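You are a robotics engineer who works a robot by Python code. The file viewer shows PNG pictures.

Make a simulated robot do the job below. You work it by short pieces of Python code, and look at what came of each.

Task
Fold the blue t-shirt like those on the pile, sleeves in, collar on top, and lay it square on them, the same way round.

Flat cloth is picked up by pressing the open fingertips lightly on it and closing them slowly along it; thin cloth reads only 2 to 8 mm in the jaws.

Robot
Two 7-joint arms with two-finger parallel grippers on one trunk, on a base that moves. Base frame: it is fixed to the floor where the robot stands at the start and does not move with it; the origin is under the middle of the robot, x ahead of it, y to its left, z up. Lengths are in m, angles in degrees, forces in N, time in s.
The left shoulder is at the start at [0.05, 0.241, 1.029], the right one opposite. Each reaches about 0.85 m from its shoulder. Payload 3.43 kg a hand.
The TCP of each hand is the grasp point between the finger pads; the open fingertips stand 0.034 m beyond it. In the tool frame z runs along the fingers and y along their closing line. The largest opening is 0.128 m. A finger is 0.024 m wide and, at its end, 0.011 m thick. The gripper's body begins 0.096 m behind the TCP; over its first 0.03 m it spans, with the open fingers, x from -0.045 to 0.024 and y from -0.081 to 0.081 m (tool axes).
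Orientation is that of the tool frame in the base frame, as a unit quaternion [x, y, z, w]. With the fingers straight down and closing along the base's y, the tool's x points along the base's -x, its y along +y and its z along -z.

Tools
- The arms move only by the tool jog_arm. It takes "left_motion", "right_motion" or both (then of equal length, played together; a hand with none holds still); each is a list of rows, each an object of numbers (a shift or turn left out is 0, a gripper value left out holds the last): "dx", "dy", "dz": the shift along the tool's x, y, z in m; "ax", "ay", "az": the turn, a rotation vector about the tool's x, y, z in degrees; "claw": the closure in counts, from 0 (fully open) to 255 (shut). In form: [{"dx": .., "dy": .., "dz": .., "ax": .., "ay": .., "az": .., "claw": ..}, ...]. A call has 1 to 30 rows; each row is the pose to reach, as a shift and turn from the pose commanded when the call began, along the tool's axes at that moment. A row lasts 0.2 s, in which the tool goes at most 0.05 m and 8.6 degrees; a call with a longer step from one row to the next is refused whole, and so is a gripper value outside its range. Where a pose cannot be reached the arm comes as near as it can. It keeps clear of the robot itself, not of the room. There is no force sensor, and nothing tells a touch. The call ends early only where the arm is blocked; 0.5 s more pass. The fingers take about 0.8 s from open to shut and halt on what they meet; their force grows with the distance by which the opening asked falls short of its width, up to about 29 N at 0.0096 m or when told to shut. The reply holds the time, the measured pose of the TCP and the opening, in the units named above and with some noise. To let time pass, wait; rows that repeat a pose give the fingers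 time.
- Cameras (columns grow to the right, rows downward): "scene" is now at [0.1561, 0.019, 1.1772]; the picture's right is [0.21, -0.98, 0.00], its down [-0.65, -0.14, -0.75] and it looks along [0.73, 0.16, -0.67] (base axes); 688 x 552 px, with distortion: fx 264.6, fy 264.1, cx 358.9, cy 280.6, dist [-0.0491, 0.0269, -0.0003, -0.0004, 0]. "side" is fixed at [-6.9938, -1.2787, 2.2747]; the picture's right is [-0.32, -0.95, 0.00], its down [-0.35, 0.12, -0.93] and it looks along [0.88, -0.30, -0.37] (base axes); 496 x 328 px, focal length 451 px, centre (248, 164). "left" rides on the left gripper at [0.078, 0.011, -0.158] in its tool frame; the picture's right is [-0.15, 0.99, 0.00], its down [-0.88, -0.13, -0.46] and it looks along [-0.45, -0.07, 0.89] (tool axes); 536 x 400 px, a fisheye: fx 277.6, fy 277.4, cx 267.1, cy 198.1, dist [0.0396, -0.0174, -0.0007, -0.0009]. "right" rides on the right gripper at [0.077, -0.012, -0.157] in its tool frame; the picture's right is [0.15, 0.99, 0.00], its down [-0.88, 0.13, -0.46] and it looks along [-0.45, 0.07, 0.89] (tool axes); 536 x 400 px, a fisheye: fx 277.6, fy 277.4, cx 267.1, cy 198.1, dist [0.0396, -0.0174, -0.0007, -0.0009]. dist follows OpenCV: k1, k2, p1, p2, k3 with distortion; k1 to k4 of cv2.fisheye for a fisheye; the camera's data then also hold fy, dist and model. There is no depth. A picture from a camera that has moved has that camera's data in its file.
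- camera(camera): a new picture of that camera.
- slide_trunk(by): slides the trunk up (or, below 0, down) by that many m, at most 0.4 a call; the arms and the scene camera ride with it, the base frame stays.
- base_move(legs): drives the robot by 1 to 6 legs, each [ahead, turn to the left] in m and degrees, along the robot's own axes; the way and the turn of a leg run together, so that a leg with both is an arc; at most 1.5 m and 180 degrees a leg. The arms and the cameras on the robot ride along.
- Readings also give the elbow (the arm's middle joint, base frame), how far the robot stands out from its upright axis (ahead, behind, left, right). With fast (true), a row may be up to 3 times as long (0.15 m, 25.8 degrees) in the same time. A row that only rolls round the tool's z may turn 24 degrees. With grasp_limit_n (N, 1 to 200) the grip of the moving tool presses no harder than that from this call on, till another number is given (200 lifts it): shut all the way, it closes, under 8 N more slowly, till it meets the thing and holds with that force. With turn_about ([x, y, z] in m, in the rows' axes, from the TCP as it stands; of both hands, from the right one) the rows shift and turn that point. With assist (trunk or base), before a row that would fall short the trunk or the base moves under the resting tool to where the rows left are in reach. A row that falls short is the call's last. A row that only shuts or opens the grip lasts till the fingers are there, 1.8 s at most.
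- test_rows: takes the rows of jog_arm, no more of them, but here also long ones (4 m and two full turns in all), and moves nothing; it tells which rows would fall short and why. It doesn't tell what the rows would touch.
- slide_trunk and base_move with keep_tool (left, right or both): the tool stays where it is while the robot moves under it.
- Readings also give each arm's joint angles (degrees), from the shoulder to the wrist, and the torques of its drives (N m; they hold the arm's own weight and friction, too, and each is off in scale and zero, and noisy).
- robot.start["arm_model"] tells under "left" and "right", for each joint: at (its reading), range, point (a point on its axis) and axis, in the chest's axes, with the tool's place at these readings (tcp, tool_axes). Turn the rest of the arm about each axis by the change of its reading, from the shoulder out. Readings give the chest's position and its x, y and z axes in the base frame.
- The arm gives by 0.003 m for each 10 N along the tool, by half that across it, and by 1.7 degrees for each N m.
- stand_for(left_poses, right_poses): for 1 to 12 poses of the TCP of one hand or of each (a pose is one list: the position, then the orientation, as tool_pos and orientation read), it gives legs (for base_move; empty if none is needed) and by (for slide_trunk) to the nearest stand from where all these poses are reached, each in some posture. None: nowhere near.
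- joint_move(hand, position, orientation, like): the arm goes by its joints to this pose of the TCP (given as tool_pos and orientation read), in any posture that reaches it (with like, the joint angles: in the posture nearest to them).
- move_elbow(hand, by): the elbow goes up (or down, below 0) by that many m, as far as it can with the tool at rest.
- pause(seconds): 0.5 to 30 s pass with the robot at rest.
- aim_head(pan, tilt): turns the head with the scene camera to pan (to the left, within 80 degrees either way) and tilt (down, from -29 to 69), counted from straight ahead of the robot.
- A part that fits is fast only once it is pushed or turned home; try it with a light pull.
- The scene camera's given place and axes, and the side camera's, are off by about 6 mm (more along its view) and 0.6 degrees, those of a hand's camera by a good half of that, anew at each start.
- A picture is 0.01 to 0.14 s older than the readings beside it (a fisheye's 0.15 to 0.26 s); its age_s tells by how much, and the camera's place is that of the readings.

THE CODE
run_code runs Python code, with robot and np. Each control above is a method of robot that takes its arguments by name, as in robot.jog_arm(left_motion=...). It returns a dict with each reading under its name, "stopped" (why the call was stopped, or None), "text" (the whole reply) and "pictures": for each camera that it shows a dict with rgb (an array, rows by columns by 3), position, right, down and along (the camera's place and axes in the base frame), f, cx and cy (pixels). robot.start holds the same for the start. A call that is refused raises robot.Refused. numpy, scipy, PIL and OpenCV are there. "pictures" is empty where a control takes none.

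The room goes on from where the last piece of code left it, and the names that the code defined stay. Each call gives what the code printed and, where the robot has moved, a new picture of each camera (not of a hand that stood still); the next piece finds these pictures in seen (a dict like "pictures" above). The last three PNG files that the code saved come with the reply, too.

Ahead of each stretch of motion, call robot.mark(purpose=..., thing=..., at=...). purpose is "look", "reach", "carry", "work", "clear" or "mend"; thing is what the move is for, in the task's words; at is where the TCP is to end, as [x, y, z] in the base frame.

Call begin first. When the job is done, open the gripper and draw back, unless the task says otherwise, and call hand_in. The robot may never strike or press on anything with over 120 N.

Request:
begin()

```text
The code runs in /workdir/runs/start0.
time_s: 0.0
left_tool_pos: [0.3736, 0.2355, 1.07]
left_orientation: [-0.001, 1.0, 0.0, -0.001]
left_finger_gap: 0.1278
left_joint angles: [128.4, 47.8, -87.0, 99.3, -57.0, 115.2, -120.0]
left_joint torques: [10.37, -2.11, 4.82, -2.47, 0.04, 0.02, 0.06]
left_elbow: [0.2239, 0.4575, 1.1685]
right_tool_pos: [0.4236, -0.1202, 1.1047]
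right_orientation: [0.0, 1.0, -0.001, 0.0]
right_finger_gap: 0.1281
right_joint angles: [126.6, 23.8, -84.8, 77.2, -59.3, 115.2, -117.9]
right_joint torques: [9.28, -1.08, 7.13, -3.77, -0.11, -0.1, 0.05]
right_elbow: [0.2833, -0.3478, 1.2059]
trunk travel left (down, up): [-0.2, 0.201]
robot x, y, heading: [-0.0006, 0.0023, 0.2]
stands out: [0.47, 0.28, 0.521, 0.413]
chest position: [-0.0002, 0.0005, 1.0282]
chest axes: [[1.0, 0.0, 0.0], [0.0, 1.0, 0.0], [0.0, 0.0, 1.0]]
head pan, tilt: [12.4, 41.8]
at 0 s; pictures: scene, right, left, side
```

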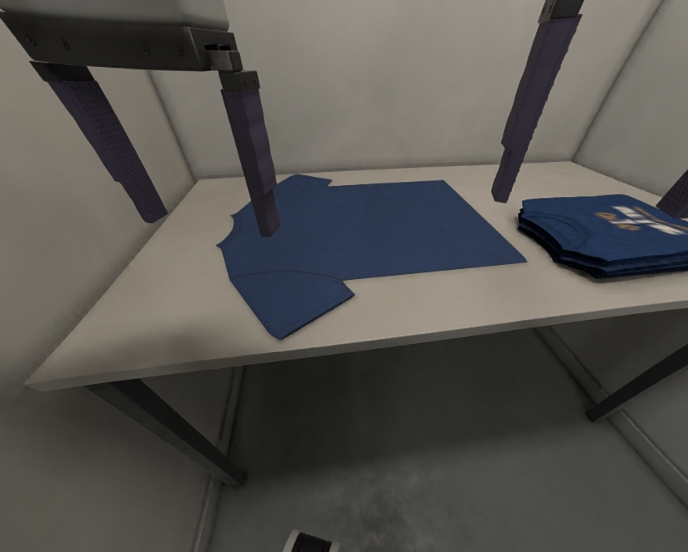

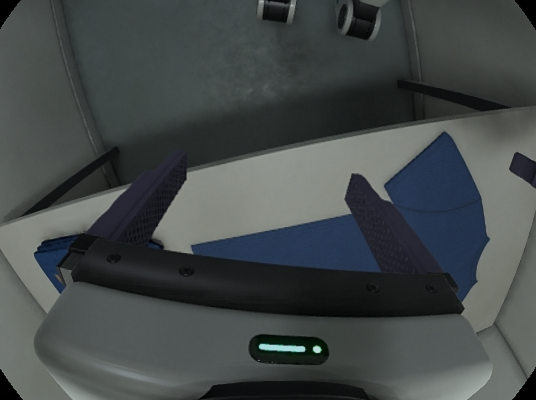

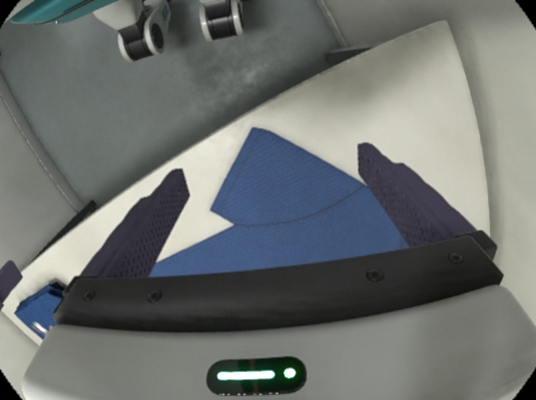

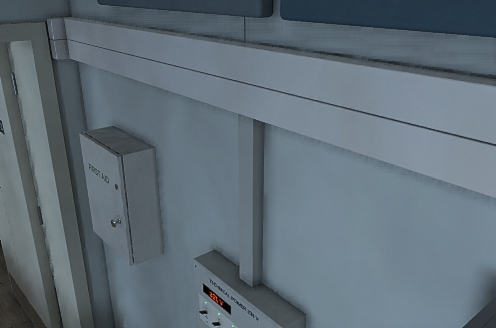

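```python
import pprint, cv2
from PIL import Image
s=robot.start
for k,v in s.items():
    if k=='pictures':
        for c,p in v.items():
            print(c,{kk:(vv if kk!='rgb' else vv.shape) for kk,vv in p.items()})
    else:
        print(k,':',v)
print([m for m in dir(robot) if not m.startswith('_')])
im=s['pictures']['scene']['rgb']
Image.fromarray(im).resize((688*2,552*2),Image.LANCZOS).save('s0.png')
Image.fromarray(im[150:330,460:688]).resize((228*5,180*5),Image.LANCZOS).save('s0p.png')
```

```text
stopped : None
text : time_s: 0.0
left_tool_pos: [0.3736, 0.2355, 1.07]
left_orientation: [-0.001, 1.0, 0.0, -0.001]
left_finger_gap: 0.1278
left_joint angles: [128.4, 47.8, -87.0, 99.3, -57.0, 115.2, -120.0]
left_joint torques: [10.37, -2.11, 4.82, -2.47, 0.04, 0.02, 0.06]
left_elbow: [0.2239, 0.4575, 1.1685]
right_tool_pos: [0.4236, -0.1202, 1.1047]
right_orientation: [0.0, 1.0, -0.001, 0.0]
right_finger_gap: 0.1281
right_joint angles: [126.6, 23.8, -84.8, 77.2, -59.3, 115.2, -117.9]
right_joint torques: [9.28, -1.08, 7.13, -3.77, -0.11, -0.1, 0.05]
right_elbow: [0.2833, -0.3478, 1.2059]
trunk travel left (down, up): [-0.2, 0.201]
robot x, y, heading: [-0.0006, 0.0023, 0.2]
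stands out: [0.47, 0.28, 0.521, 0.413]
chest position: [-0.0002, 0.0005, 1.0282]
chest axes: [[1.0, 0.0, 0.0], [0.0, 1.0, 0.0], [0.0, 0.0, 1.0]]
head pan, tilt: [12.4, 41.8]
time_s : 0.0
left_tool_pos : [0.3736, 0.2355, 1.07]
left_orientation : [-0.001, 1.0, 0.0, -0.001]
left_finger_gap : 0.1278
left_joint angles : [128.4, 47.8, -87.0, 99.3, -57.0, 115.2, -120.0]
left_joint torques : [10.37, -2.11, 4.82, -2.47, 0.04, 0.02, 0.06]
left_elbow : [0.2239, 0.4575, 1.1685]
right_tool_pos : [0.4236, -0.1202, 1.1047]
right_orientation : [0.0, 1.0, -0.001, 0.0]
right_finger_gap : 0.1281
right_joint angles : [126.6, 23.8, -84.8, 77.2, -59.3, 115.2, -117.9]
right_joint torques : [9.28, -1.08, 7.13, -3.77, -0.11, -0.1, 0.05]
right_elbow : [0.2833, -0.3478, 1.2059]
trunk travel left (down, up) : [-0.2, 0.201]
robot x, y, heading : [-0.0006, 0.0023, 0.2]
stands out : [0.47, 0.28, 0.521, 0.413]
chest position : [-0.0002, 0.0005, 1.0282]
chest axes : [[1.0, 0.0, 0.0], [0.0, 1.0, 0.0], [0.0, 0.0, 1.0]]
head pan, tilt : [12.4, 41.8]
scene {'position': array([0.1561, 0.019 , 1.1772]), 'right': array([ 0.2145, -0.9767,  0.    ]), 'down': array([-0.6506, -0.1429, -0.7458]), 'along': array([ 0.7285,  0.16  , -0.6661]), 'f': 264.6, 'cx': 358.9, 'cy': 280.6, 'fy': 264.1, 'dist': array([-0.0491,  0.0269, -0.0003, -0.0004,  0.    ]), 'model': 'radial', 'age_s': 0.097, 'rgb': (552, 688, 3)}
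right {'position': array([ 0.3457, -0.1304,  1.2617]), 'right': array([-1.463e-01,  9.892e-01,  7.000e-04]), 'down': array([0.8812, 0.1299, 0.4546]), 'along': array([ 0.4496,  0.0672, -0.8907]), 'f': 277.6, 'cx': 267.1, 'cy': 198.1, 'fy': 277.4, 'dist': array([ 0.0396, -0.0174, -0.0007, -0.0009]), 'model': 'fisheye', 'age_s': 0.214, 'rgb': (400, 536, 3)}
left {'position': array([0.2956, 0.2452, 1.228 ]), 'right': array([ 1.429e-01,  9.898e-01, -6.000e-04]), 'down': array([ 0.8804, -0.1269,  0.4568]), 'along': array([ 0.452 , -0.0658, -0.8896]), 'f': 277.6, 'cx': 267.1, 'cy': 198.1, 'fy': 277.4, 'dist': array([ 0.0396, -0.0174, -0.0007, -0.0009]), 'model': 'fisheye', 'age_s': 0.211, 'rgb': (400, 536, 3)}
side {'position': array([-6.9938, -1.2787,  2.2747]), 'right': array([-0.3196, -0.9475,  0.    ]), 'down': array([-0.3468,  0.117 , -0.9306]), 'along': array([ 0.8818, -0.2975, -0.366 ]), 'f': 450.6, 'cx': 248.0, 'cy': 164.0, 'age_s': 0.077, 'rgb': (328, 496, 3)}
arm_model : {'left': {'at': [128.35, 47.78, -86.98, 99.32, -57.0, 115.16, -120.03], 'range': [[-66.0, 170.0], [-23.0, 147.0], [-147.0, 147.0], [2.0, 144.0], [-164.0, 164.0], [-115.0, 115.0], [-172.0, 172.0]], 'point': [[0.05, 0.1768, 0.0], [0.05, 0.2412, 0.0], [0.099, 0.31, 0.0388], [0.2243, 0.4573, 0.1393], [0.2801, 0.3947, 0.19], [0.3729, 0.2351, 0.2769], [0.3729, 0.235, 0.2219]], 'axis': [[0.0, -1.0, 0.0], [-0.6205, 0.0, 0.7842], [-0.527, -0.7406, -0.417], [0.6502, -0.0354, -0.7589], [-0.4546, 0.7822, -0.4261], [0.8646, 0.5024, -0.0003], [-0.0002, 0.001, 1.0]], 'slides': [False, False, False, False, False, False, False], 'tcp': [0.3729, 0.2349, 0.0409], 'tool_axes': [[-1.0, -0.0022, -0.0002], [-0.0022, 1.0, -0.001], [0.0002, -0.001, -1.0]]}, 'right': {'at': [126.56, 23.76, -84.77, 77.16, -59.29, 115.16, -117.95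], 'range': [[-66.0, 170.0], [-23.0, 147.0], [-147.0, 147.0], [2.0, 144.0], [-164.0, 164.0], [-115.0, 115.0], [-172.0, 172.0]], 'point': [[0.05, -0.1767, 0.0], [0.05, -0.2411, 0.0], [0.1184, -0.2786, 0.0507], [0.2833, -0.3478, 0.1752], [0.3372, -0.283, 0.2253], [0.4238, -0.12, 0.3122], [0.4238, -0.12, 0.2572]], 'axis': [[0.0, -1.0, 0.0], [0.5956, 0.0, -0.8033], [0.7352, -0.403, 0.5451], [-0.6226, -0.0835, 0.778], [0.4247, 0.799, 0.4256], [-0.883, 0.4693, 0.0001], [0.0002, 0.0005, -1.0]], 'slides': [False, False, False, False, False, False, False], 'tcp': [0.4239, -0.1199, 0.0762], 'tool_axes': [[-1.0, 0.0008, -0.0002], [0.0008, 1.0, 0.0005], [0.0002, 0.0005, -1.0]]}}
['Refused', 'start']
at 0 s; pictures: s0.png, s0p.png
```

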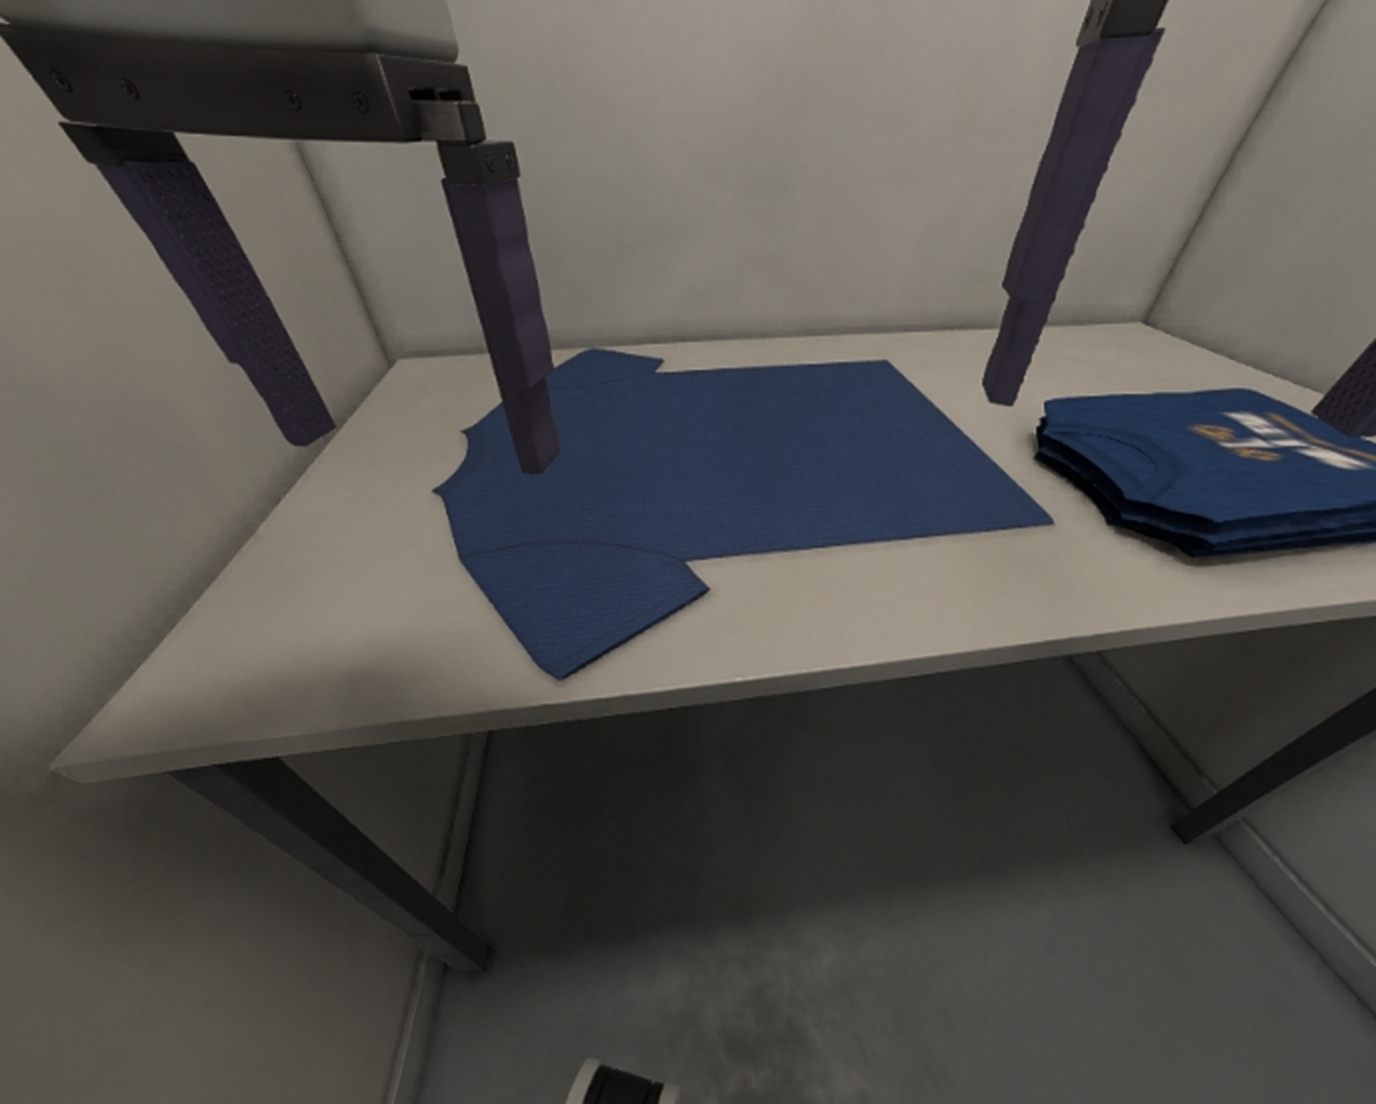

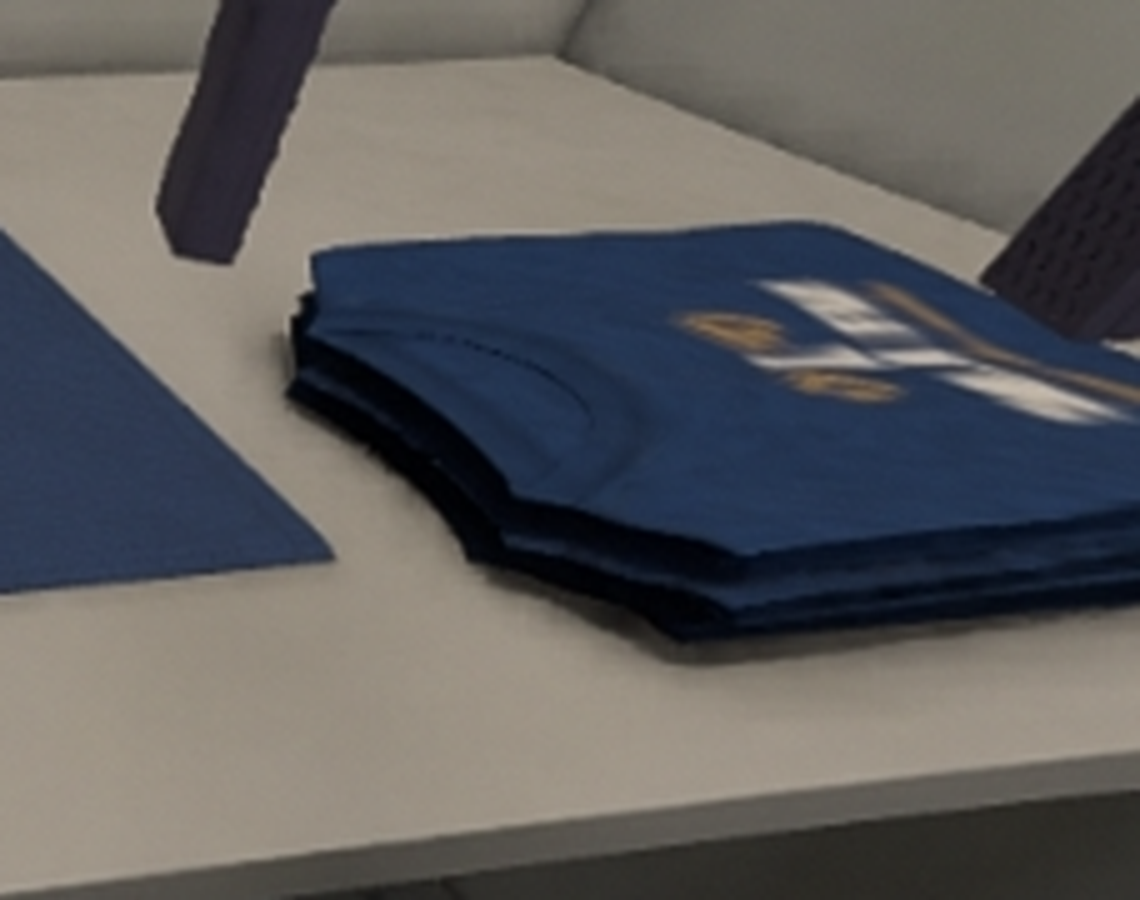

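```python
from scipy.spatial.transform import Rotation as R
def ray(p,uv):
    uv=np.array(uv,float).reshape(-1,1,2)
    K=np.array([[p['f'],0,p['cx']],[0,p.get('fy',p['f']),p['cy']],[0,0,1]])
    if p.get('model')=='fisheye':
        n=cv2.fisheye.undistortPoints(uv,K,np.array(p['dist'],float)).reshape(-1,2)
    elif 'dist' in p:
        n=cv2.undistortPointsIter(uv,K,np.array(p['dist'],float),None,None,(3,50,1e-9)).reshape(-1,2)
    else:
        n=(uv.reshape(-1,2)-[p['cx'],p['cy']])/p['f']
    d=n[:,:1]*np.array(p['right'])+n[:,1:]*np.array(p['down'])+np.array(p['along'])
    return d/np.linalg.norm(d,axis=1,keepdims=True)
def onz(p,uv,z):
    d=ray(p,uv); o=np.array(p['position'])
    return o+d*((z-o[2])/d[:,2])[:,None]
def proj(p,X):
    X=np.array(X,float).reshape(-1,3)-np.array(p['position'])
    c=np.stack([X@np.array(p['right']),X@np.array(p['down']),X@np.array(p['along'])],1)
    if p.get('model')=='fisheye':
        r=np.hypot(c[:,0],c[:,1]); th=np.arctan2(r,c[:,2]); k=p['dist']
        td=th*(1+k[0]*th**2+k[1]*th**4+k[2]*th**6+k[3]*th**8)
        x=c[:,0]/np.maximum(r,1e-9)*td; y=c[:,1]/np.maximum(r,1e-9)*td
        bad=th>1.45
    else:
        z=np.maximum(c[:,2],1e-6)
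        x=c[:,0]/z;y=c[:,1]/z; r2=x*x+y*y
        k=p.get('dist',np.zeros(5))
        f=1+k[0]*r2+k[1]*r2**2+k[4]*r2**3
        x,y=x*f+2*k[2]*x*y+k[3]*(r2+2*x*x), y*f+k[2]*(r2+2*y*y)+2*k[3]*x*y
        bad=(c[:,2]<=0)|(r2>4)
    u=np.stack([x*p['f']+p['cx'],y*p.get('fy',p['f'])+p['cy']],1)
    u[bad]=-1000
    return u
def tri(obs):
    A=np.zeros((3,3));b=np.zeros(3)
    L=[]
    for p,uv in obs:
        d=ray(p,uv)[0];o=np.array(p['position']);M=np.eye(3)-np.outer(d,d);A+=M;b+=M@o;L.append((M,o))
    X=np.linalg.solve(A,b)
    return X,[round(float(np.linalg.norm(M@(X-o))),4) for M,o in L]
def ortho(p,z,xr=(0.25,1.25),yr=(-0.95,0.65),res=0.00125,grid=True,name=None,gain=1.0):
    # top view: picture up = +x, left = +y
    xs=np.arange(xr[1],xr[0],-res); ys=np.arange(yr[1],yr[0],-res)
    Y,X=np.meshgrid(ys,xs)
    u=proj(p,np.stack([X.ravel(),Y.ravel(),np.full(X.size,z)],1)).astype(np.float32)
    im=cv2.remap(p['rgb'],u[:,0].reshape(X.shape),u[:,1].reshape(X.shape),cv2.INTER_CUBIC)
    im=np.clip(im.astype(float)*gain,0,255).astype(np.uint8)
    if grid:
        ov=im.copy()
        for x in np.arange(np.ceil(xr[0]*10)/10,xr[1],0.1):
            r=int(round((xr[1]-x)/res)); cv2.line(ov,(0,r),(im.shape[1],r),(255,255,0),1); cv2.putText(im,'%.1f'%x,(2,r-2),0,0.45,(255,255,0),1);cv2.putText(ov,'%.1f'%x,(2,r-2),0,0.45,(255,255,0),1)
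        for y in np.arange(np.ceil(yr[0]*10)/10,yr[1],0.1):
            c=int(round((yr[1]-y)/res)); cv2.line(ov,(c,0),(c,im.shape[0]),(255,255,0),1); cv2.putText(im,'%.1f'%y,(c+2,12),0,0.45,(255,255,0),1);cv2.putText(ov,'%.1f'%y,(c+2,12),0,0.45,(255,255,0),1)
        im=cv2.addWeighted(im,0.7,ov,0.3,0)
    if name: Image.fromarray(im).save(name)
    return im
def crop(p,x0,y0,x1,y1,k,name,gain=1.0):
    im=np.clip(p['rgb'][y0:y1,x0:x1].astype(float)*gain,0,255).astype(np.uint8)
    im=cv2.resize(im,None,fx=k,fy=k,interpolation=cv2.INTER_CUBIC)
    st=10 if (x1-x0)<200 else 50
    for x in range((x0+st-1)//st*st,x1,st):
        c=int((x-x0+0.5)*k); cv2.line(im,(c,0),(c,8),(255,255,0),1); cv2.putText(im,str(x),(c-12,20),0,0.4,(255,255,0),1)
    for y in range((y0+st-1)//st*st,y1,st):
        c=int((y-y0+0.5)*k); cv2.line(im,(0,c),(8,c),(255,255,0),1); cv2.putText(im,str(y),(10,c+4),0,0.4,(255,255,0),1)
    Image.fromarray(im).save(name)
P0=s['pictures']
S,Lc,Rc=P0['scene'],P0['left'],P0['right']
print(tri([(S,(280,339)),(Lc,(254,127)),(Rc,(445,131))]))
print(tri([(S,(354.5,294.5)),(Lc,(210,208)),(Rc,(384,185))]))
print(tri([(S,(526.5,261.5)),(Rc,(191,245))]))
print(tri([(S,(26,383)),(Lc,(446,21))]))
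crop(Lc,180,100,400,260,5,'a.png');crop(Rc,340,100,536,300,5,'b.png');crop(S,200,160,400,350,5,'c.png')
```

```text
(array([0.38609111, 0.21009632, 0.80806717]), [0.004, 0.002, 0.0025])
(array([0.51217834, 0.11139569, 0.81366535]), [0.0053, 0.0025, 0.0035])
(array([ 0.68228701, -0.23678016,  0.83039981]), [0.0077, 0.0077])
(array([0.23517262, 0.54637762, 0.80105157]), [0.0019, 0.0019])
at 0 s; pictures: a.png, b.png, c.png
```

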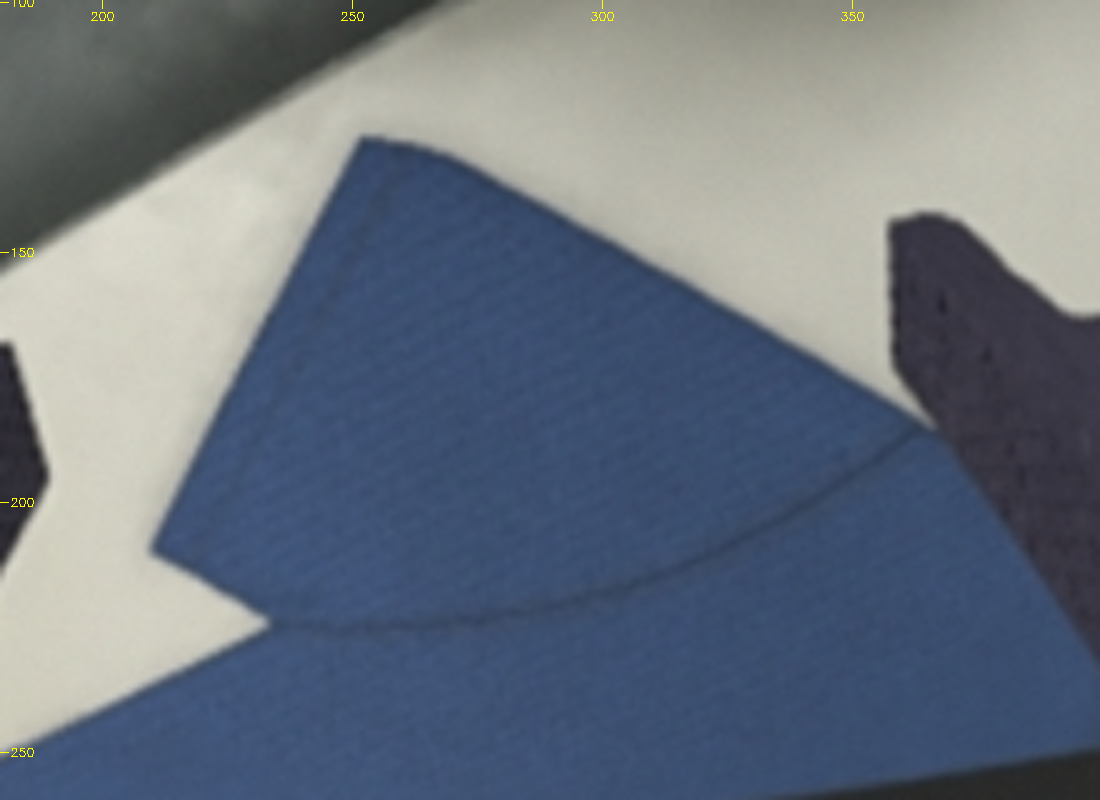

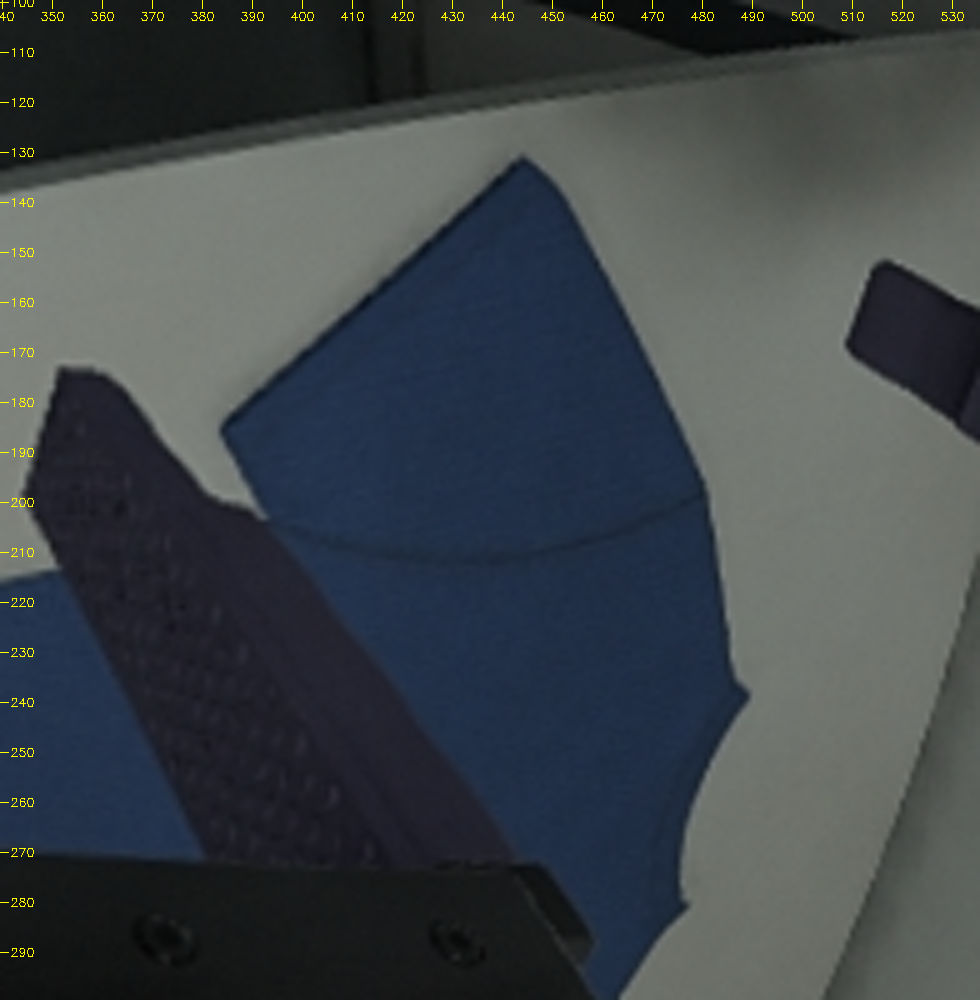

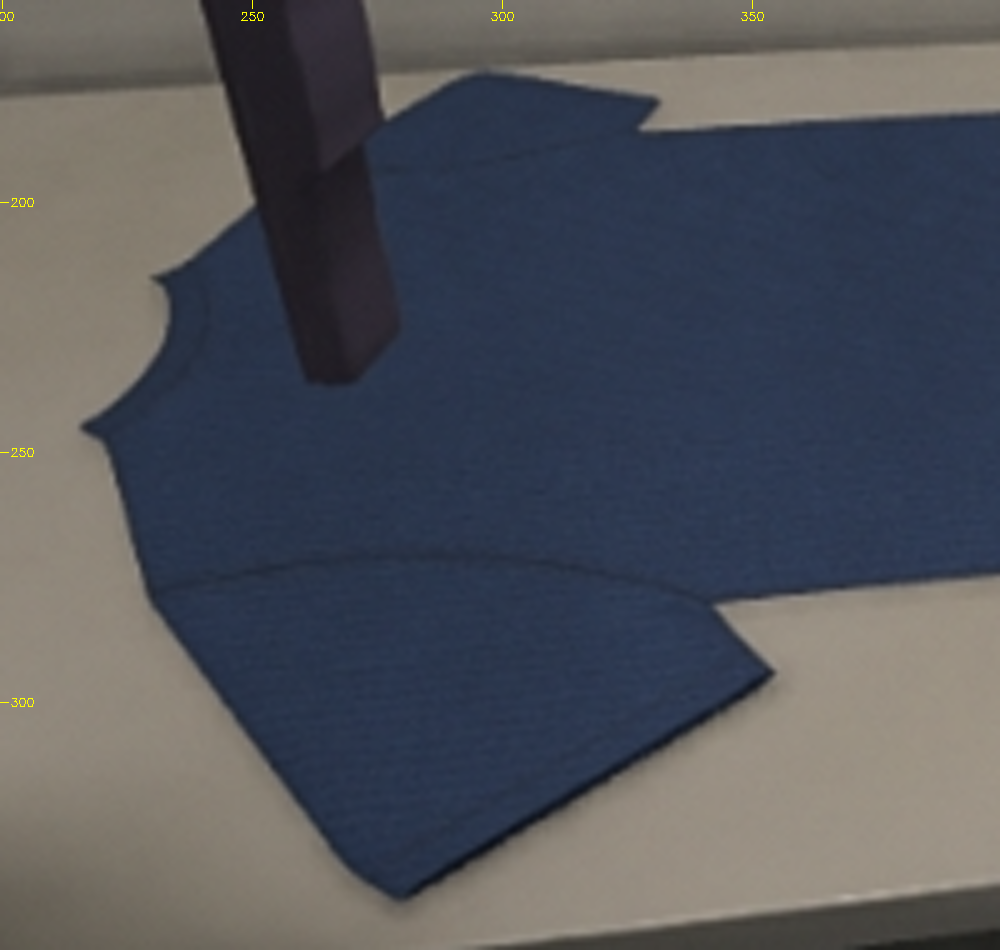

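```python
print(tri([(Lc,(251.5,126.7)),(Rc,(444,130.5))]))
print(tri([(Lc,(209.3,209.3)),(Rc,(383.5,185.4))]))
print(tri([(Lc,(365,185)),(Rc,(480.5,198.5))]))
print(tri([(S,(215.5,244.5)),(Rc,(489.5,238.5))]))
print(tri([(S,(229.5,214.5)),(Rc,(477.5,281))]))
ortho(S,0.805,xr=(0.15,1.55),yr=(-0.9,0.9),res=0.0015,name='a.png',gain=1.3)
ortho(Rc,0.805,xr=(0.15,1.55),yr=(-0.9,0.9),res=0.0015,name='b.png',gain=1.3)
ortho(Lc,0.805,xr=(0.15,1.55),yr=(-0.9,0.9),res=0.0015,name='c.png',gain=1.0)
```

```text
(array([0.38450782, 0.20842458, 0.8104878 ]), [0.001, 0.001])
(array([0.51232858, 0.11296267, 0.81651567]), [0.0003, 0.0003])
(array([0.50845237, 0.38569662, 0.80381045]), [0.0014, 0.0014])
(array([0.60143576, 0.4730806 , 0.81828017]), [0.0014, 0.0014])
(array([0.73892268, 0.52167443, 0.82297563]), [0.001, 0.001])
at 0 s; pictures: a.png, b.png, c.png
```

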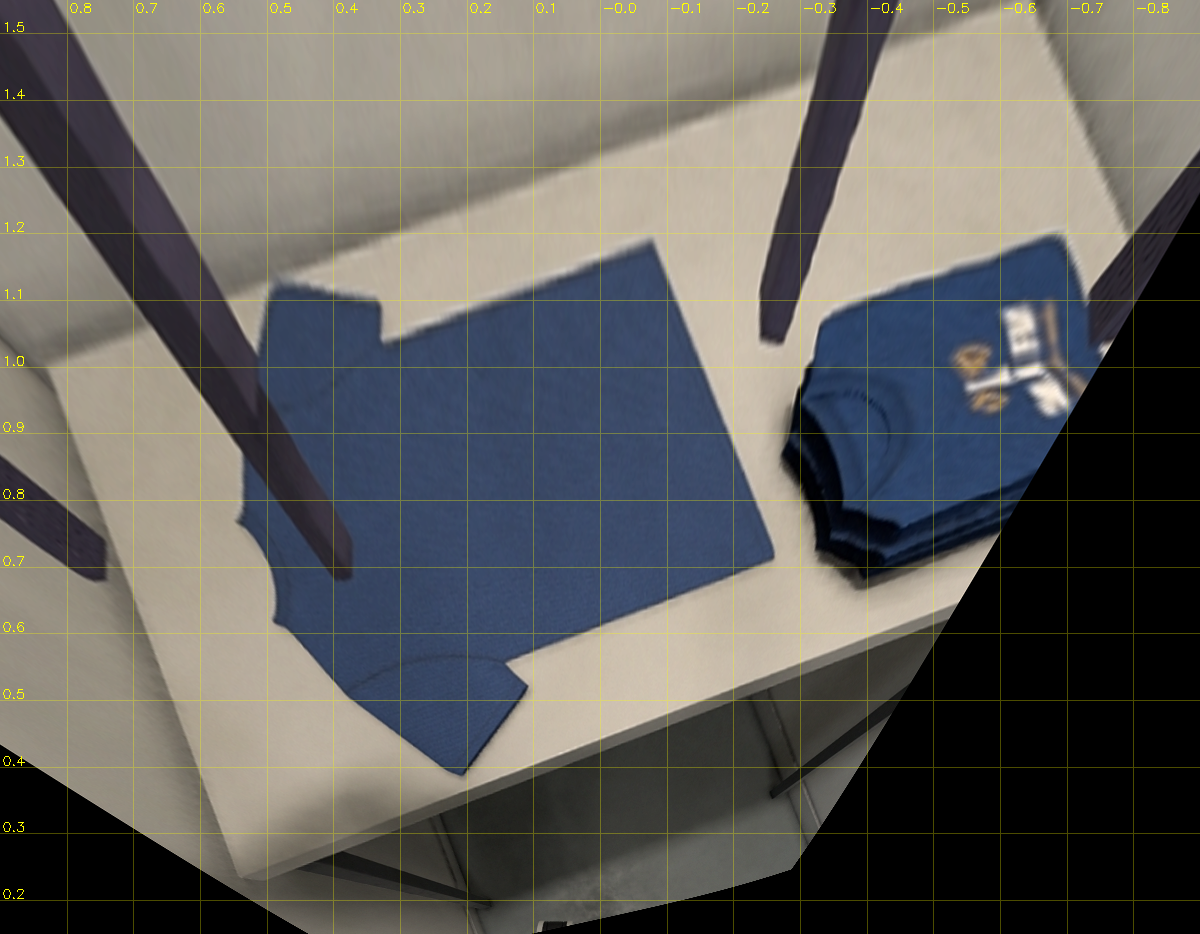

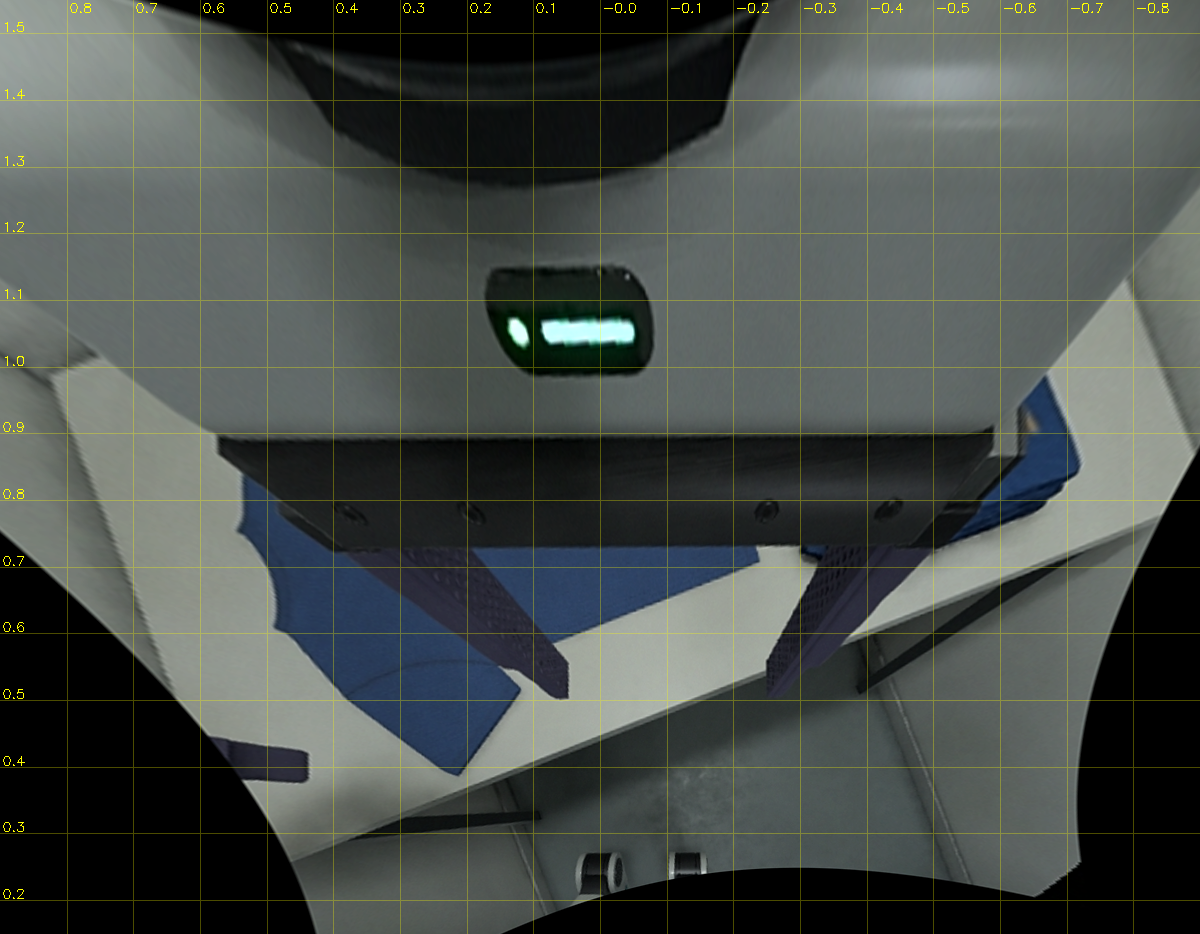

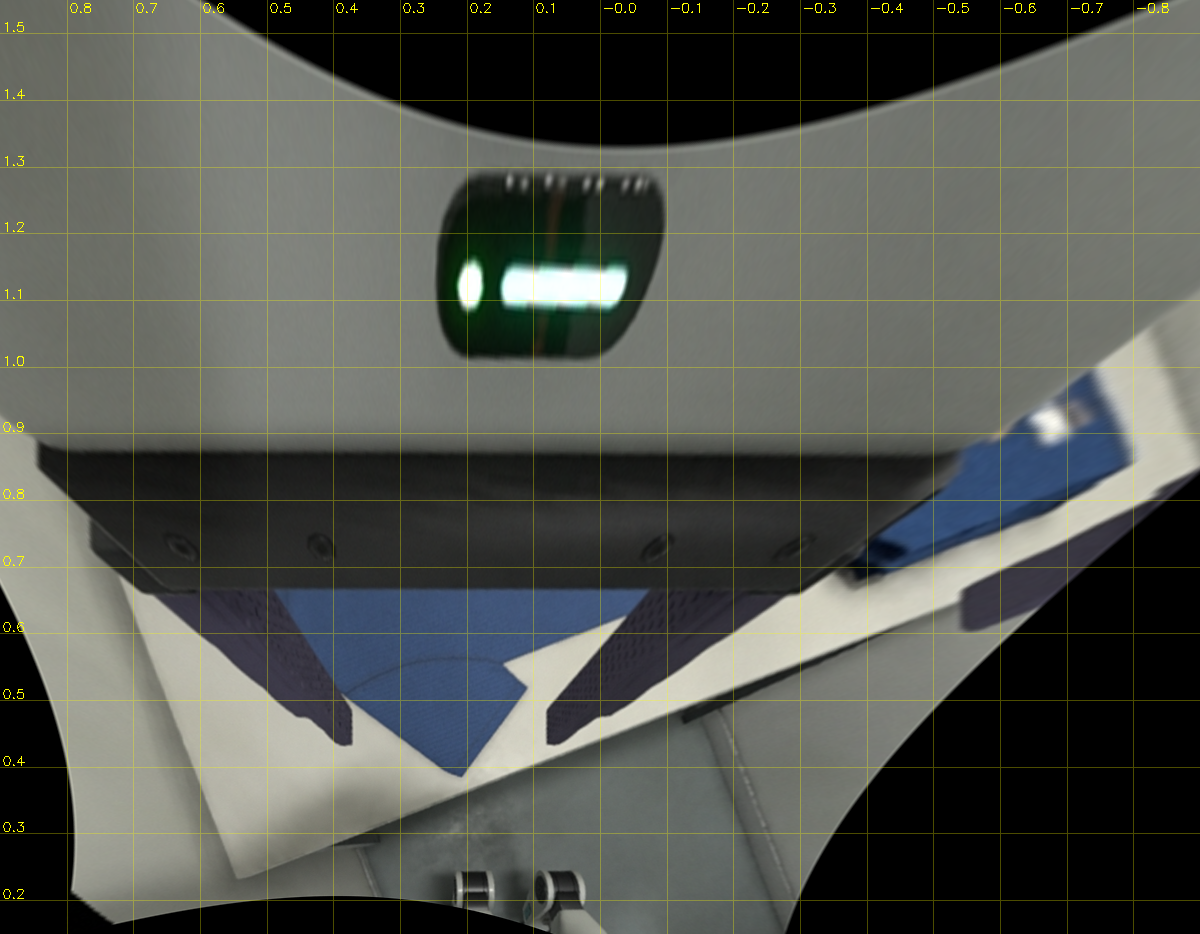

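```python
TH=np.radians(21.3)
RT=R.from_euler('z',TH); MT=RT.as_matrix()
def toT(p): return np.array(p,float)@MT      # base -> table frame
def toB(p): return np.array(p,float)@MT.T
def camT(p):
    q=dict(p)
    for k in('position','right','down','along'): q[k]=toT(p[k])
    return q
ST,LT,RT_=camT(S),camT(Lc),camT(Rc)
z=0.808
names=['sleeve tip','sleeve in','armpit','shoulder','collar n','collar f','hem n','hem f','f sleeve tip','f sleeve in','f armpit']
pts=[(280,339),(354.3,294),(342,279.5),(229.5,278.5),(215.5,244.5),(229.5,214.5),(526.5,261.5),(443.5,180),(297,173.5),(331.5,179.5),(327,185.5)]
for n,X in zip(names,onz(ST,pts,z)): print(n,X.round(3))
print('left cam',onz(LT,[(251.5,126.7),(209.3,209.3),(233.5,224),(365,185)],z).round(3))
print('right cam',onz(RT_,[(444,130.5),(383.5,185.4),(480.5,198.5),(489.5,238.5),(477.5,281),(191,245)],z).round(3))
print('table',onz(ST,[(26,383),(198,180),(571,161),(687,300.5)],0.803).round(3))
print('legs',onz(ST,[(243,486),(592,421)],0).round(3), onz(LT,[(140,50),(222,28)],0.03).round(3))
ortho(ST,z,xr=(0.3,1.35),yr=(-1.25,0.55),res=0.0015,name='a.png',gain=1.3)
AM=s['arm_model']
def fk(side,q,full=False):
    m=AM[side]; Rm=np.eye(3); t=np.zeros(3); P=[];A=[]
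    for i in range(7):
        p=Rm@np.array(m['point'][i])+t; a=Rm@np.array(m['axis'][i]); a=a/np.linalg.norm(a)
        P.append(p);A.append(a)
        Ri=R.from_rotvec(a*np.radians(q[i]-m['at'][i])).as_matrix()
        Rm=Ri@Rm; t=Ri@(t-p)+p
    tcp=Rm@np.array(m['tcp'])+t; Rt=Rm@np.array(m['tool_axes']).T
    return (tcp,Rt,np.array(P),np.array(A)) if full else (tcp,Rt)
for sd in('left','right'):
    print(fk(sd,[0,0,0,0,0,0,0],True))
```

```text
sleeve tip [0.435 0.051 0.808]
sleeve in [ 0.523 -0.088  0.808]
armpit [ 0.57  -0.068  0.808]
shoulder [0.61  0.169 0.808]
collar n [0.751 0.231 0.808]
collar f [0.911 0.23  0.808]
hem n [ 0.566 -0.498  0.808]
hem f [ 1.068 -0.501  0.808]
f sleeve tip [1.219 0.038 0.808]
f sleeve in [ 1.134 -0.09   0.808]
f armpit [ 1.079 -0.07   0.808]
left cam [[ 0.433  0.054  0.808]
 [ 0.521 -0.085  0.808]
 [ 0.568 -0.064  0.808]
 [ 0.613  0.174  0.808]]
right cam [[ 0.436  0.056  0.808]
 [ 0.523 -0.078  0.808]
 [ 0.609  0.17   0.808]
 [ 0.741  0.231  0.808]
 [ 0.897  0.232  0.808]
 [ 0.572 -0.477  0.808]]
table [[ 0.417  0.419  0.803]
 [ 1.232  0.413  0.803]
 [ 1.219 -1.176  0.803]
 [ 0.407 -0.736  0.803]]
legs [[ 0.416  0.343  0.   ]
 [ 0.415 -1.082  0.   ]] [[ 0.001 -0.306  0.03 ]
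 [ 0.131  0.041  0.03 ]]
(array([ 0.05010738,  0.24122158, -0.84595391]), array([[-1.00000241e+00,  8.94783327e-05,  2.10576443e-04],
       [ 8.96849389e-05,  1.00000292e+00,  3.08028154e-05],
       [-2.12774083e-04,  3.12617317e-05, -1.00000050e+00]]), array([[ 0.05      ,  0.1768    ,  0.        ],
       [ 0.05      ,  0.2412    ,  0.        ],
       [ 0.05002714,  0.24114541, -0.09295093],
       [ 0.07003376,  0.24115074, -0.30997021],
       [ 0.05005237,  0.24112661, -0.40590578],
       [ 0.05012708,  0.2411011 , -0.60995382],
       [ 0.05010528,  0.24113492, -0.6649539 ]]), array([[ 0.00000000e+00, -1.00000000e+00,  0.00000000e+00],
       [ 9.99999999e-01,  0.00000000e+00,  5.03613530e-05],
       [-5.82609728e-05,  1.40753037e-05,  9.99999998e-01],
       [-2.04712918e-05, -9.99999999e-01,  3.72135469e-05],
       [-1.37023553e-04, -5.92735705e-05,  9.99999989e-01],
       [-2.17961794e-05, -1.00000000e+00, -1.32650546e-06],
       [-2.10576334e-04, -3.08027994e-05,  9.99999977e-01]]))
(array([ 0.04993771, -0.24116834, -0.84601775]), array([[-1.00000031e+00,  1.87766867e-04, -1.22442897e-04],
       [ 1.87669645e-04,  1.00000043e+00, -2.27548112e-05],
       [ 1.22038648e-04, -2.29378085e-05, -1.00000014e+00]]), array([[ 0.05      , -0.1767    ,  0.        ],
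       [ 0.05      , -0.2411    ,  0.        ],
       [ 0.04997978, -0.24111755, -0.09303386],
       [ 0.06996986, -0.2411103 , -0.31001611],
       [ 0.04997208, -0.24112572, -0.40600751],
       [ 0.04987337, -0.2411757 , -0.6100177 ],
       [ 0.04989608, -0.24117376, -0.6650177 ]]), array([[ 0.00000000e+00, -1.00000000e+00,  0.00000000e+00],
       [-9.99999996e-01,  0.00000000e+00,  9.12102784e-05],
       [-9.74999877e-05, -8.85705144e-05, -9.99999991e-01],
       [-8.38442120e-05, -9.99999993e-01,  8.57986185e-05],
       [-1.09062226e-04, -6.78676233e-05, -9.99999992e-01],
       [-8.43239364e-05, -9.99999994e-01,  6.47165639e-05],
       [-1.22442879e-04, -2.27548079e-05, -9.99999992e-01]]))
at 0 s; pictures: a.png
```

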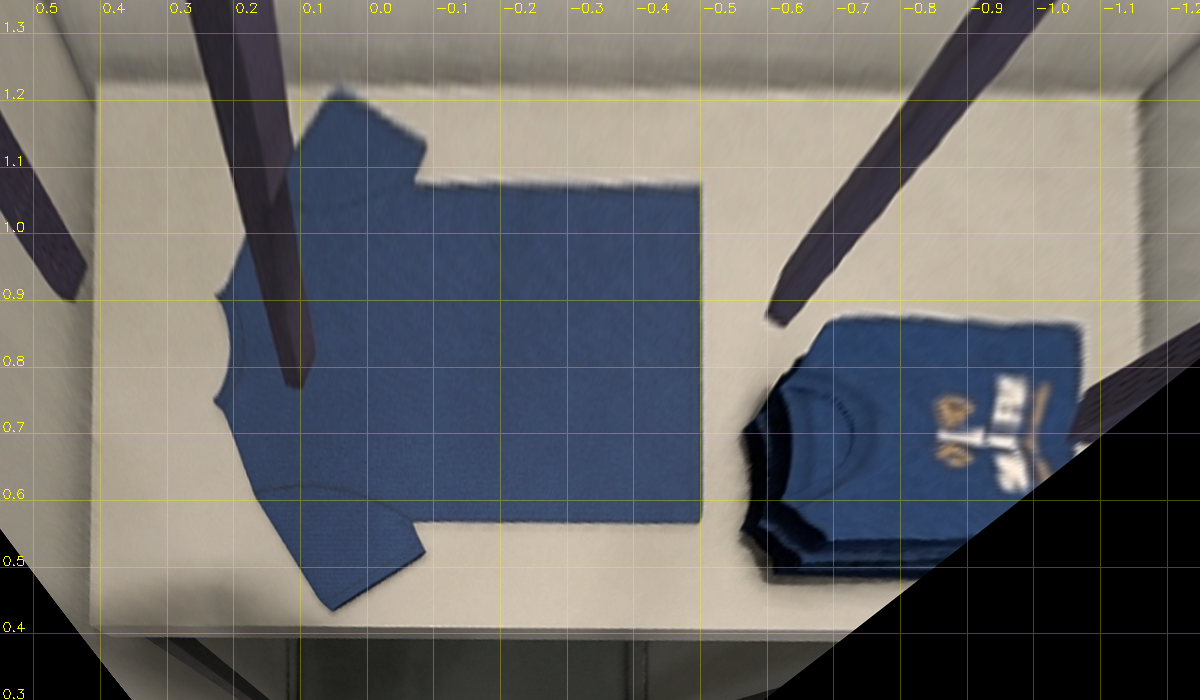

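```python
import time
t0=time.time()
rs=[robot.camera(camera='scene') for i in range(6)]
print(time.time()-t0)
print(rs[0].keys()); print(rs[0]['text'])
for r in rs: print(r.get('time_s'),r.get('left_tool_pos'),r.get('left_orientation'),r.get('left_joint torques'),r.get('robot x, y, heading'))
print(robot.test_rows(left_motion=[dict(dx=-0.1,dz=0.2)],right_motion=[dict(dx=-0.1,dz=0.2)]))
```

```text
3.2311625480651855
dict_keys(['stopped', 'text', 'taken', 'pictures'])
taken
None None None None None
None None None None None
None None None None None
None None None None None
None None None None None
None None None None None
{'stopped': None, 'text': 'every row is in reach', 'every row is in reach': '', 'pictures': {}}
at 0 s; pictures: scene, side
```

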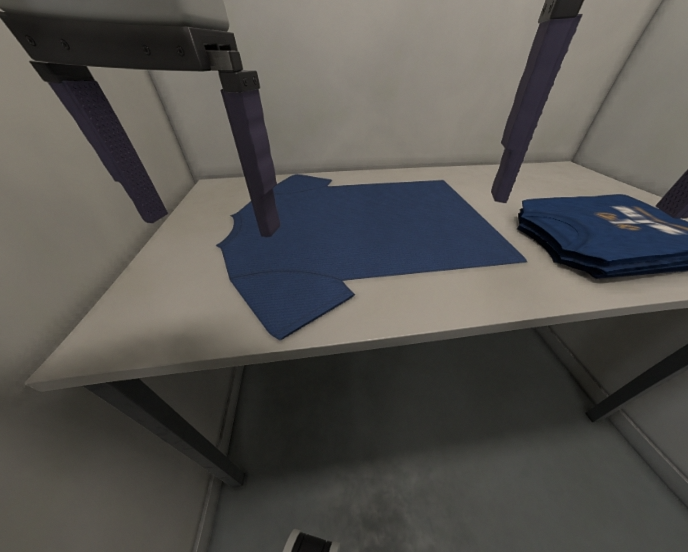

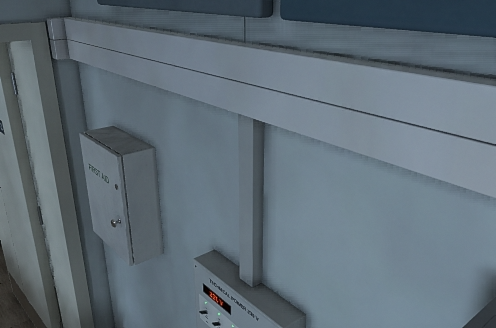

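```python
def show(r):
    global last
    last=r
    print('t',r.get('time_s'),'stopped',r['stopped'])
    for sd in('left','right'):
        if sd+'_tool_pos' in r:
            Rm=(RT.inv()*R.from_quat(r[sd+'_orientation'])).as_matrix()
            print(sd,'T',toT(r[sd+'_tool_pos']).round(4),'z',Rm[:,2].round(3),'y',Rm[:,1].round(3),'gap',r[sd+'_finger_gap'],'elbowT',toT(r[sd+'_elbow']).round(3))
            print('   q',r[sd+'_joint angles'],'tau',r[sd+'_joint torques'])
    b=r.get('robot x, y, heading')
    if b is not None: print('baseT',toT([b[0],b[1],0])[:2].round(3),round(b[2]-21.3,1),'chest z',r['chest position'][2],'out',r['stands out'],'head',r.get('head pan, tilt'))
def mark(purpose,thing,atT): robot.mark(purpose=purpose,thing=thing,at=[round(float(v),3) for v in toB(atT)])
mark('reach','blue t-shirt',[0.39,0.03,1.07])
r=robot.base_move(legs=[[0,-63],[0.212,0],[0,84.1]])
show(r); print(r['text'][:300])
if not r['stopped']:
    r=robot.slide_trunk(by=0.12,keep_tool='both'); show(r)
    r=robot.aim_head(pan=-14,tilt=42); show(r)
```

```text
t 8.0 stopped None
left T [0.3942 0.0286 1.0681] z [ 0.002 -0.002 -1.   ] y [-0.01   1.    -0.002] gap 0.1278 elbowT [0.243 0.251 1.169]
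   q [128.3, 47.8, -86.8, 99.4, -57.0, 115.2, -120.0] tau [9.98, -2.84, 4.88, -2.95, 0.02, 0.09, 0.07]
right T [ 0.447  -0.3271  1.1055] z [ 0.  0. -1.] y [-0.009  1.     0.   ] gap 0.1281 elbowT [ 0.311 -0.558  1.202]
   q [126.5, 23.8, -84.7, 77.3, -59.3, 115.2, -117.9] tau [9.57, -0.75, 7.38, -3.34, -0.11, -0.13, 0.06]
baseT [ 0.024 -0.207] 0.5 chest z 1.0279 out [0.47, 0.28, 0.521, 0.413] head [12.4, 41.8]
time_s: 8.0
left_tool_pos: [0.3569, 0.1698, 1.0681]
left_orientation: [-0.19, 0.982, -0.001, 0.001]
left_finger_gap: 0.1278
left_joint angles: [128.3, 47.8, -86.8, 99.4, -57.0, 115.2, -120.0]
left_joint torques: [9.98, -2.84, 4.88, -2.95, 0.02, 0.09, 0.07]
left_elbow: [0.1353, 0.3225, 1.1686]
right_
t 10.3 stopped None
left T [0.3937 0.0279 1.0695] z [ 0.  0. -1.] y [-0.01  1.    0.  ] gap 0.1278 elbowT [0.241 0.274 1.236]
   q [117.8, 55.5, -92.4, 115.6, -66.6, 101.5, -117.6] tau [10.81, -1.98, 5.61, -2.42, 0.11, 0.15, 0.06]
right T [ 0.4478 -0.327   1.1044] z [ 0.  0. -1.] y [-0.009  1.     0.   ] gap 0.1281 elbowT [ 0.325 -0.591  1.27 ]
   q [116.3, 31.0, -88.9, 96.2, -65.6, 101.8, -112.0] tau [9.88, -1.1, 8.73, -3.63, -0.05, -0.01, 0.02]
baseT [ 0.024 -0.207] 0.5 chest z 1.1485 out [0.469, 0.28, 0.547, 0.443] head [12.4, 41.8]
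t 11.6 stopped None
left T [0.395  0.0276 1.0691] z [ 0.002 -0.002 -1.   ] y [-0.01   1.    -0.002] gap 0.1278 elbowT [0.241 0.274 1.236]
   q [117.9, 55.5, -92.3, 115.6, -66.5, 101.6, -117.7] tau [10.2, -2.03, 5.56, -2.02, 0.03, 0.04, 0.04]
right T [ 0.4467 -0.3256  1.1062] z [ 0.  0. -1.] y [-0.009  1.     0.   ] gap 0.1281 elbowT [ 0.325 -0.591  1.27 ]
   q [116.4, 31.0, -88.8, 96.1, -65.5, 101.8, -112.0] tau [9.47, -1.35, 8.44, -3.31, -0.13, -0.08, 0.03]
baseT [ 0.024 -0.207] 0.5 chest z 1.1485 out [0.469, 0.28, 0.546, 0.443] head [-13.9, 41.9]
at 12 s; pictures: scene, right, left, side
```

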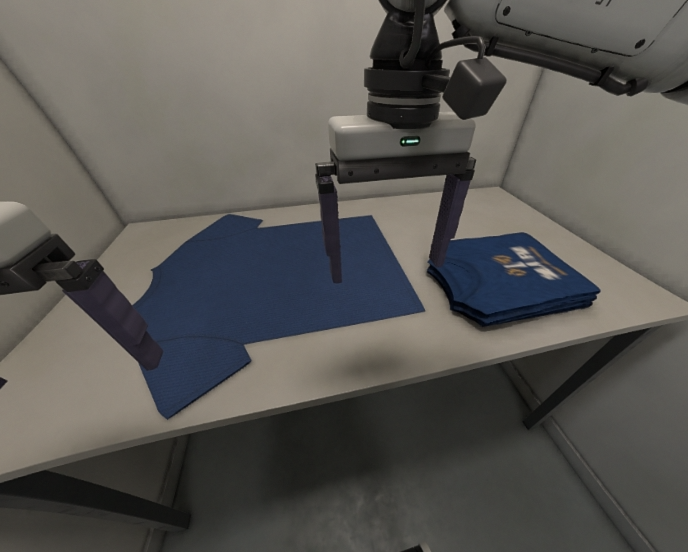

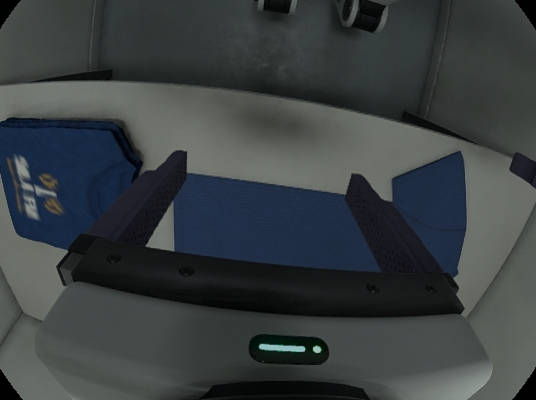

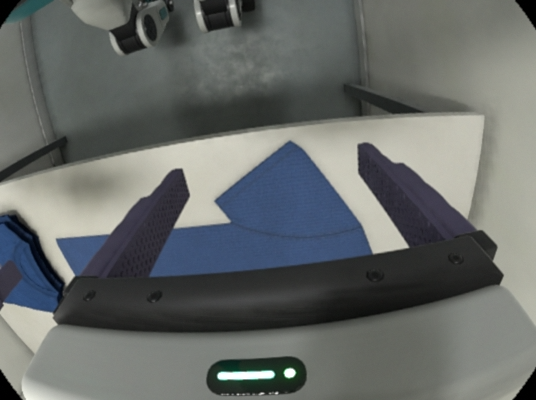

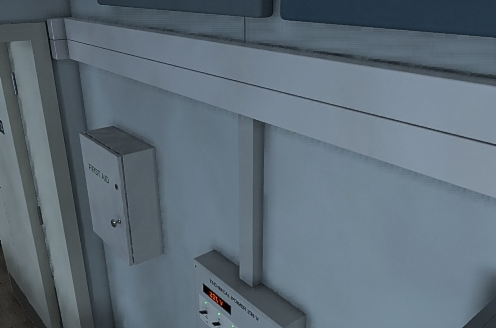

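```python
P1={k:camT(v) for k,v in seen.items()}
crop(P1['scene'],415,215,615,340,6,'a.png',1.6)
crop(P1['right'],0,100,199,270,6,'b.png',1.8)
crop(P1['scene'],110,200,440,430,4,'c.png',1.3)
```

```text
at 12 s; pictures: a.png, b.png, c.png
```

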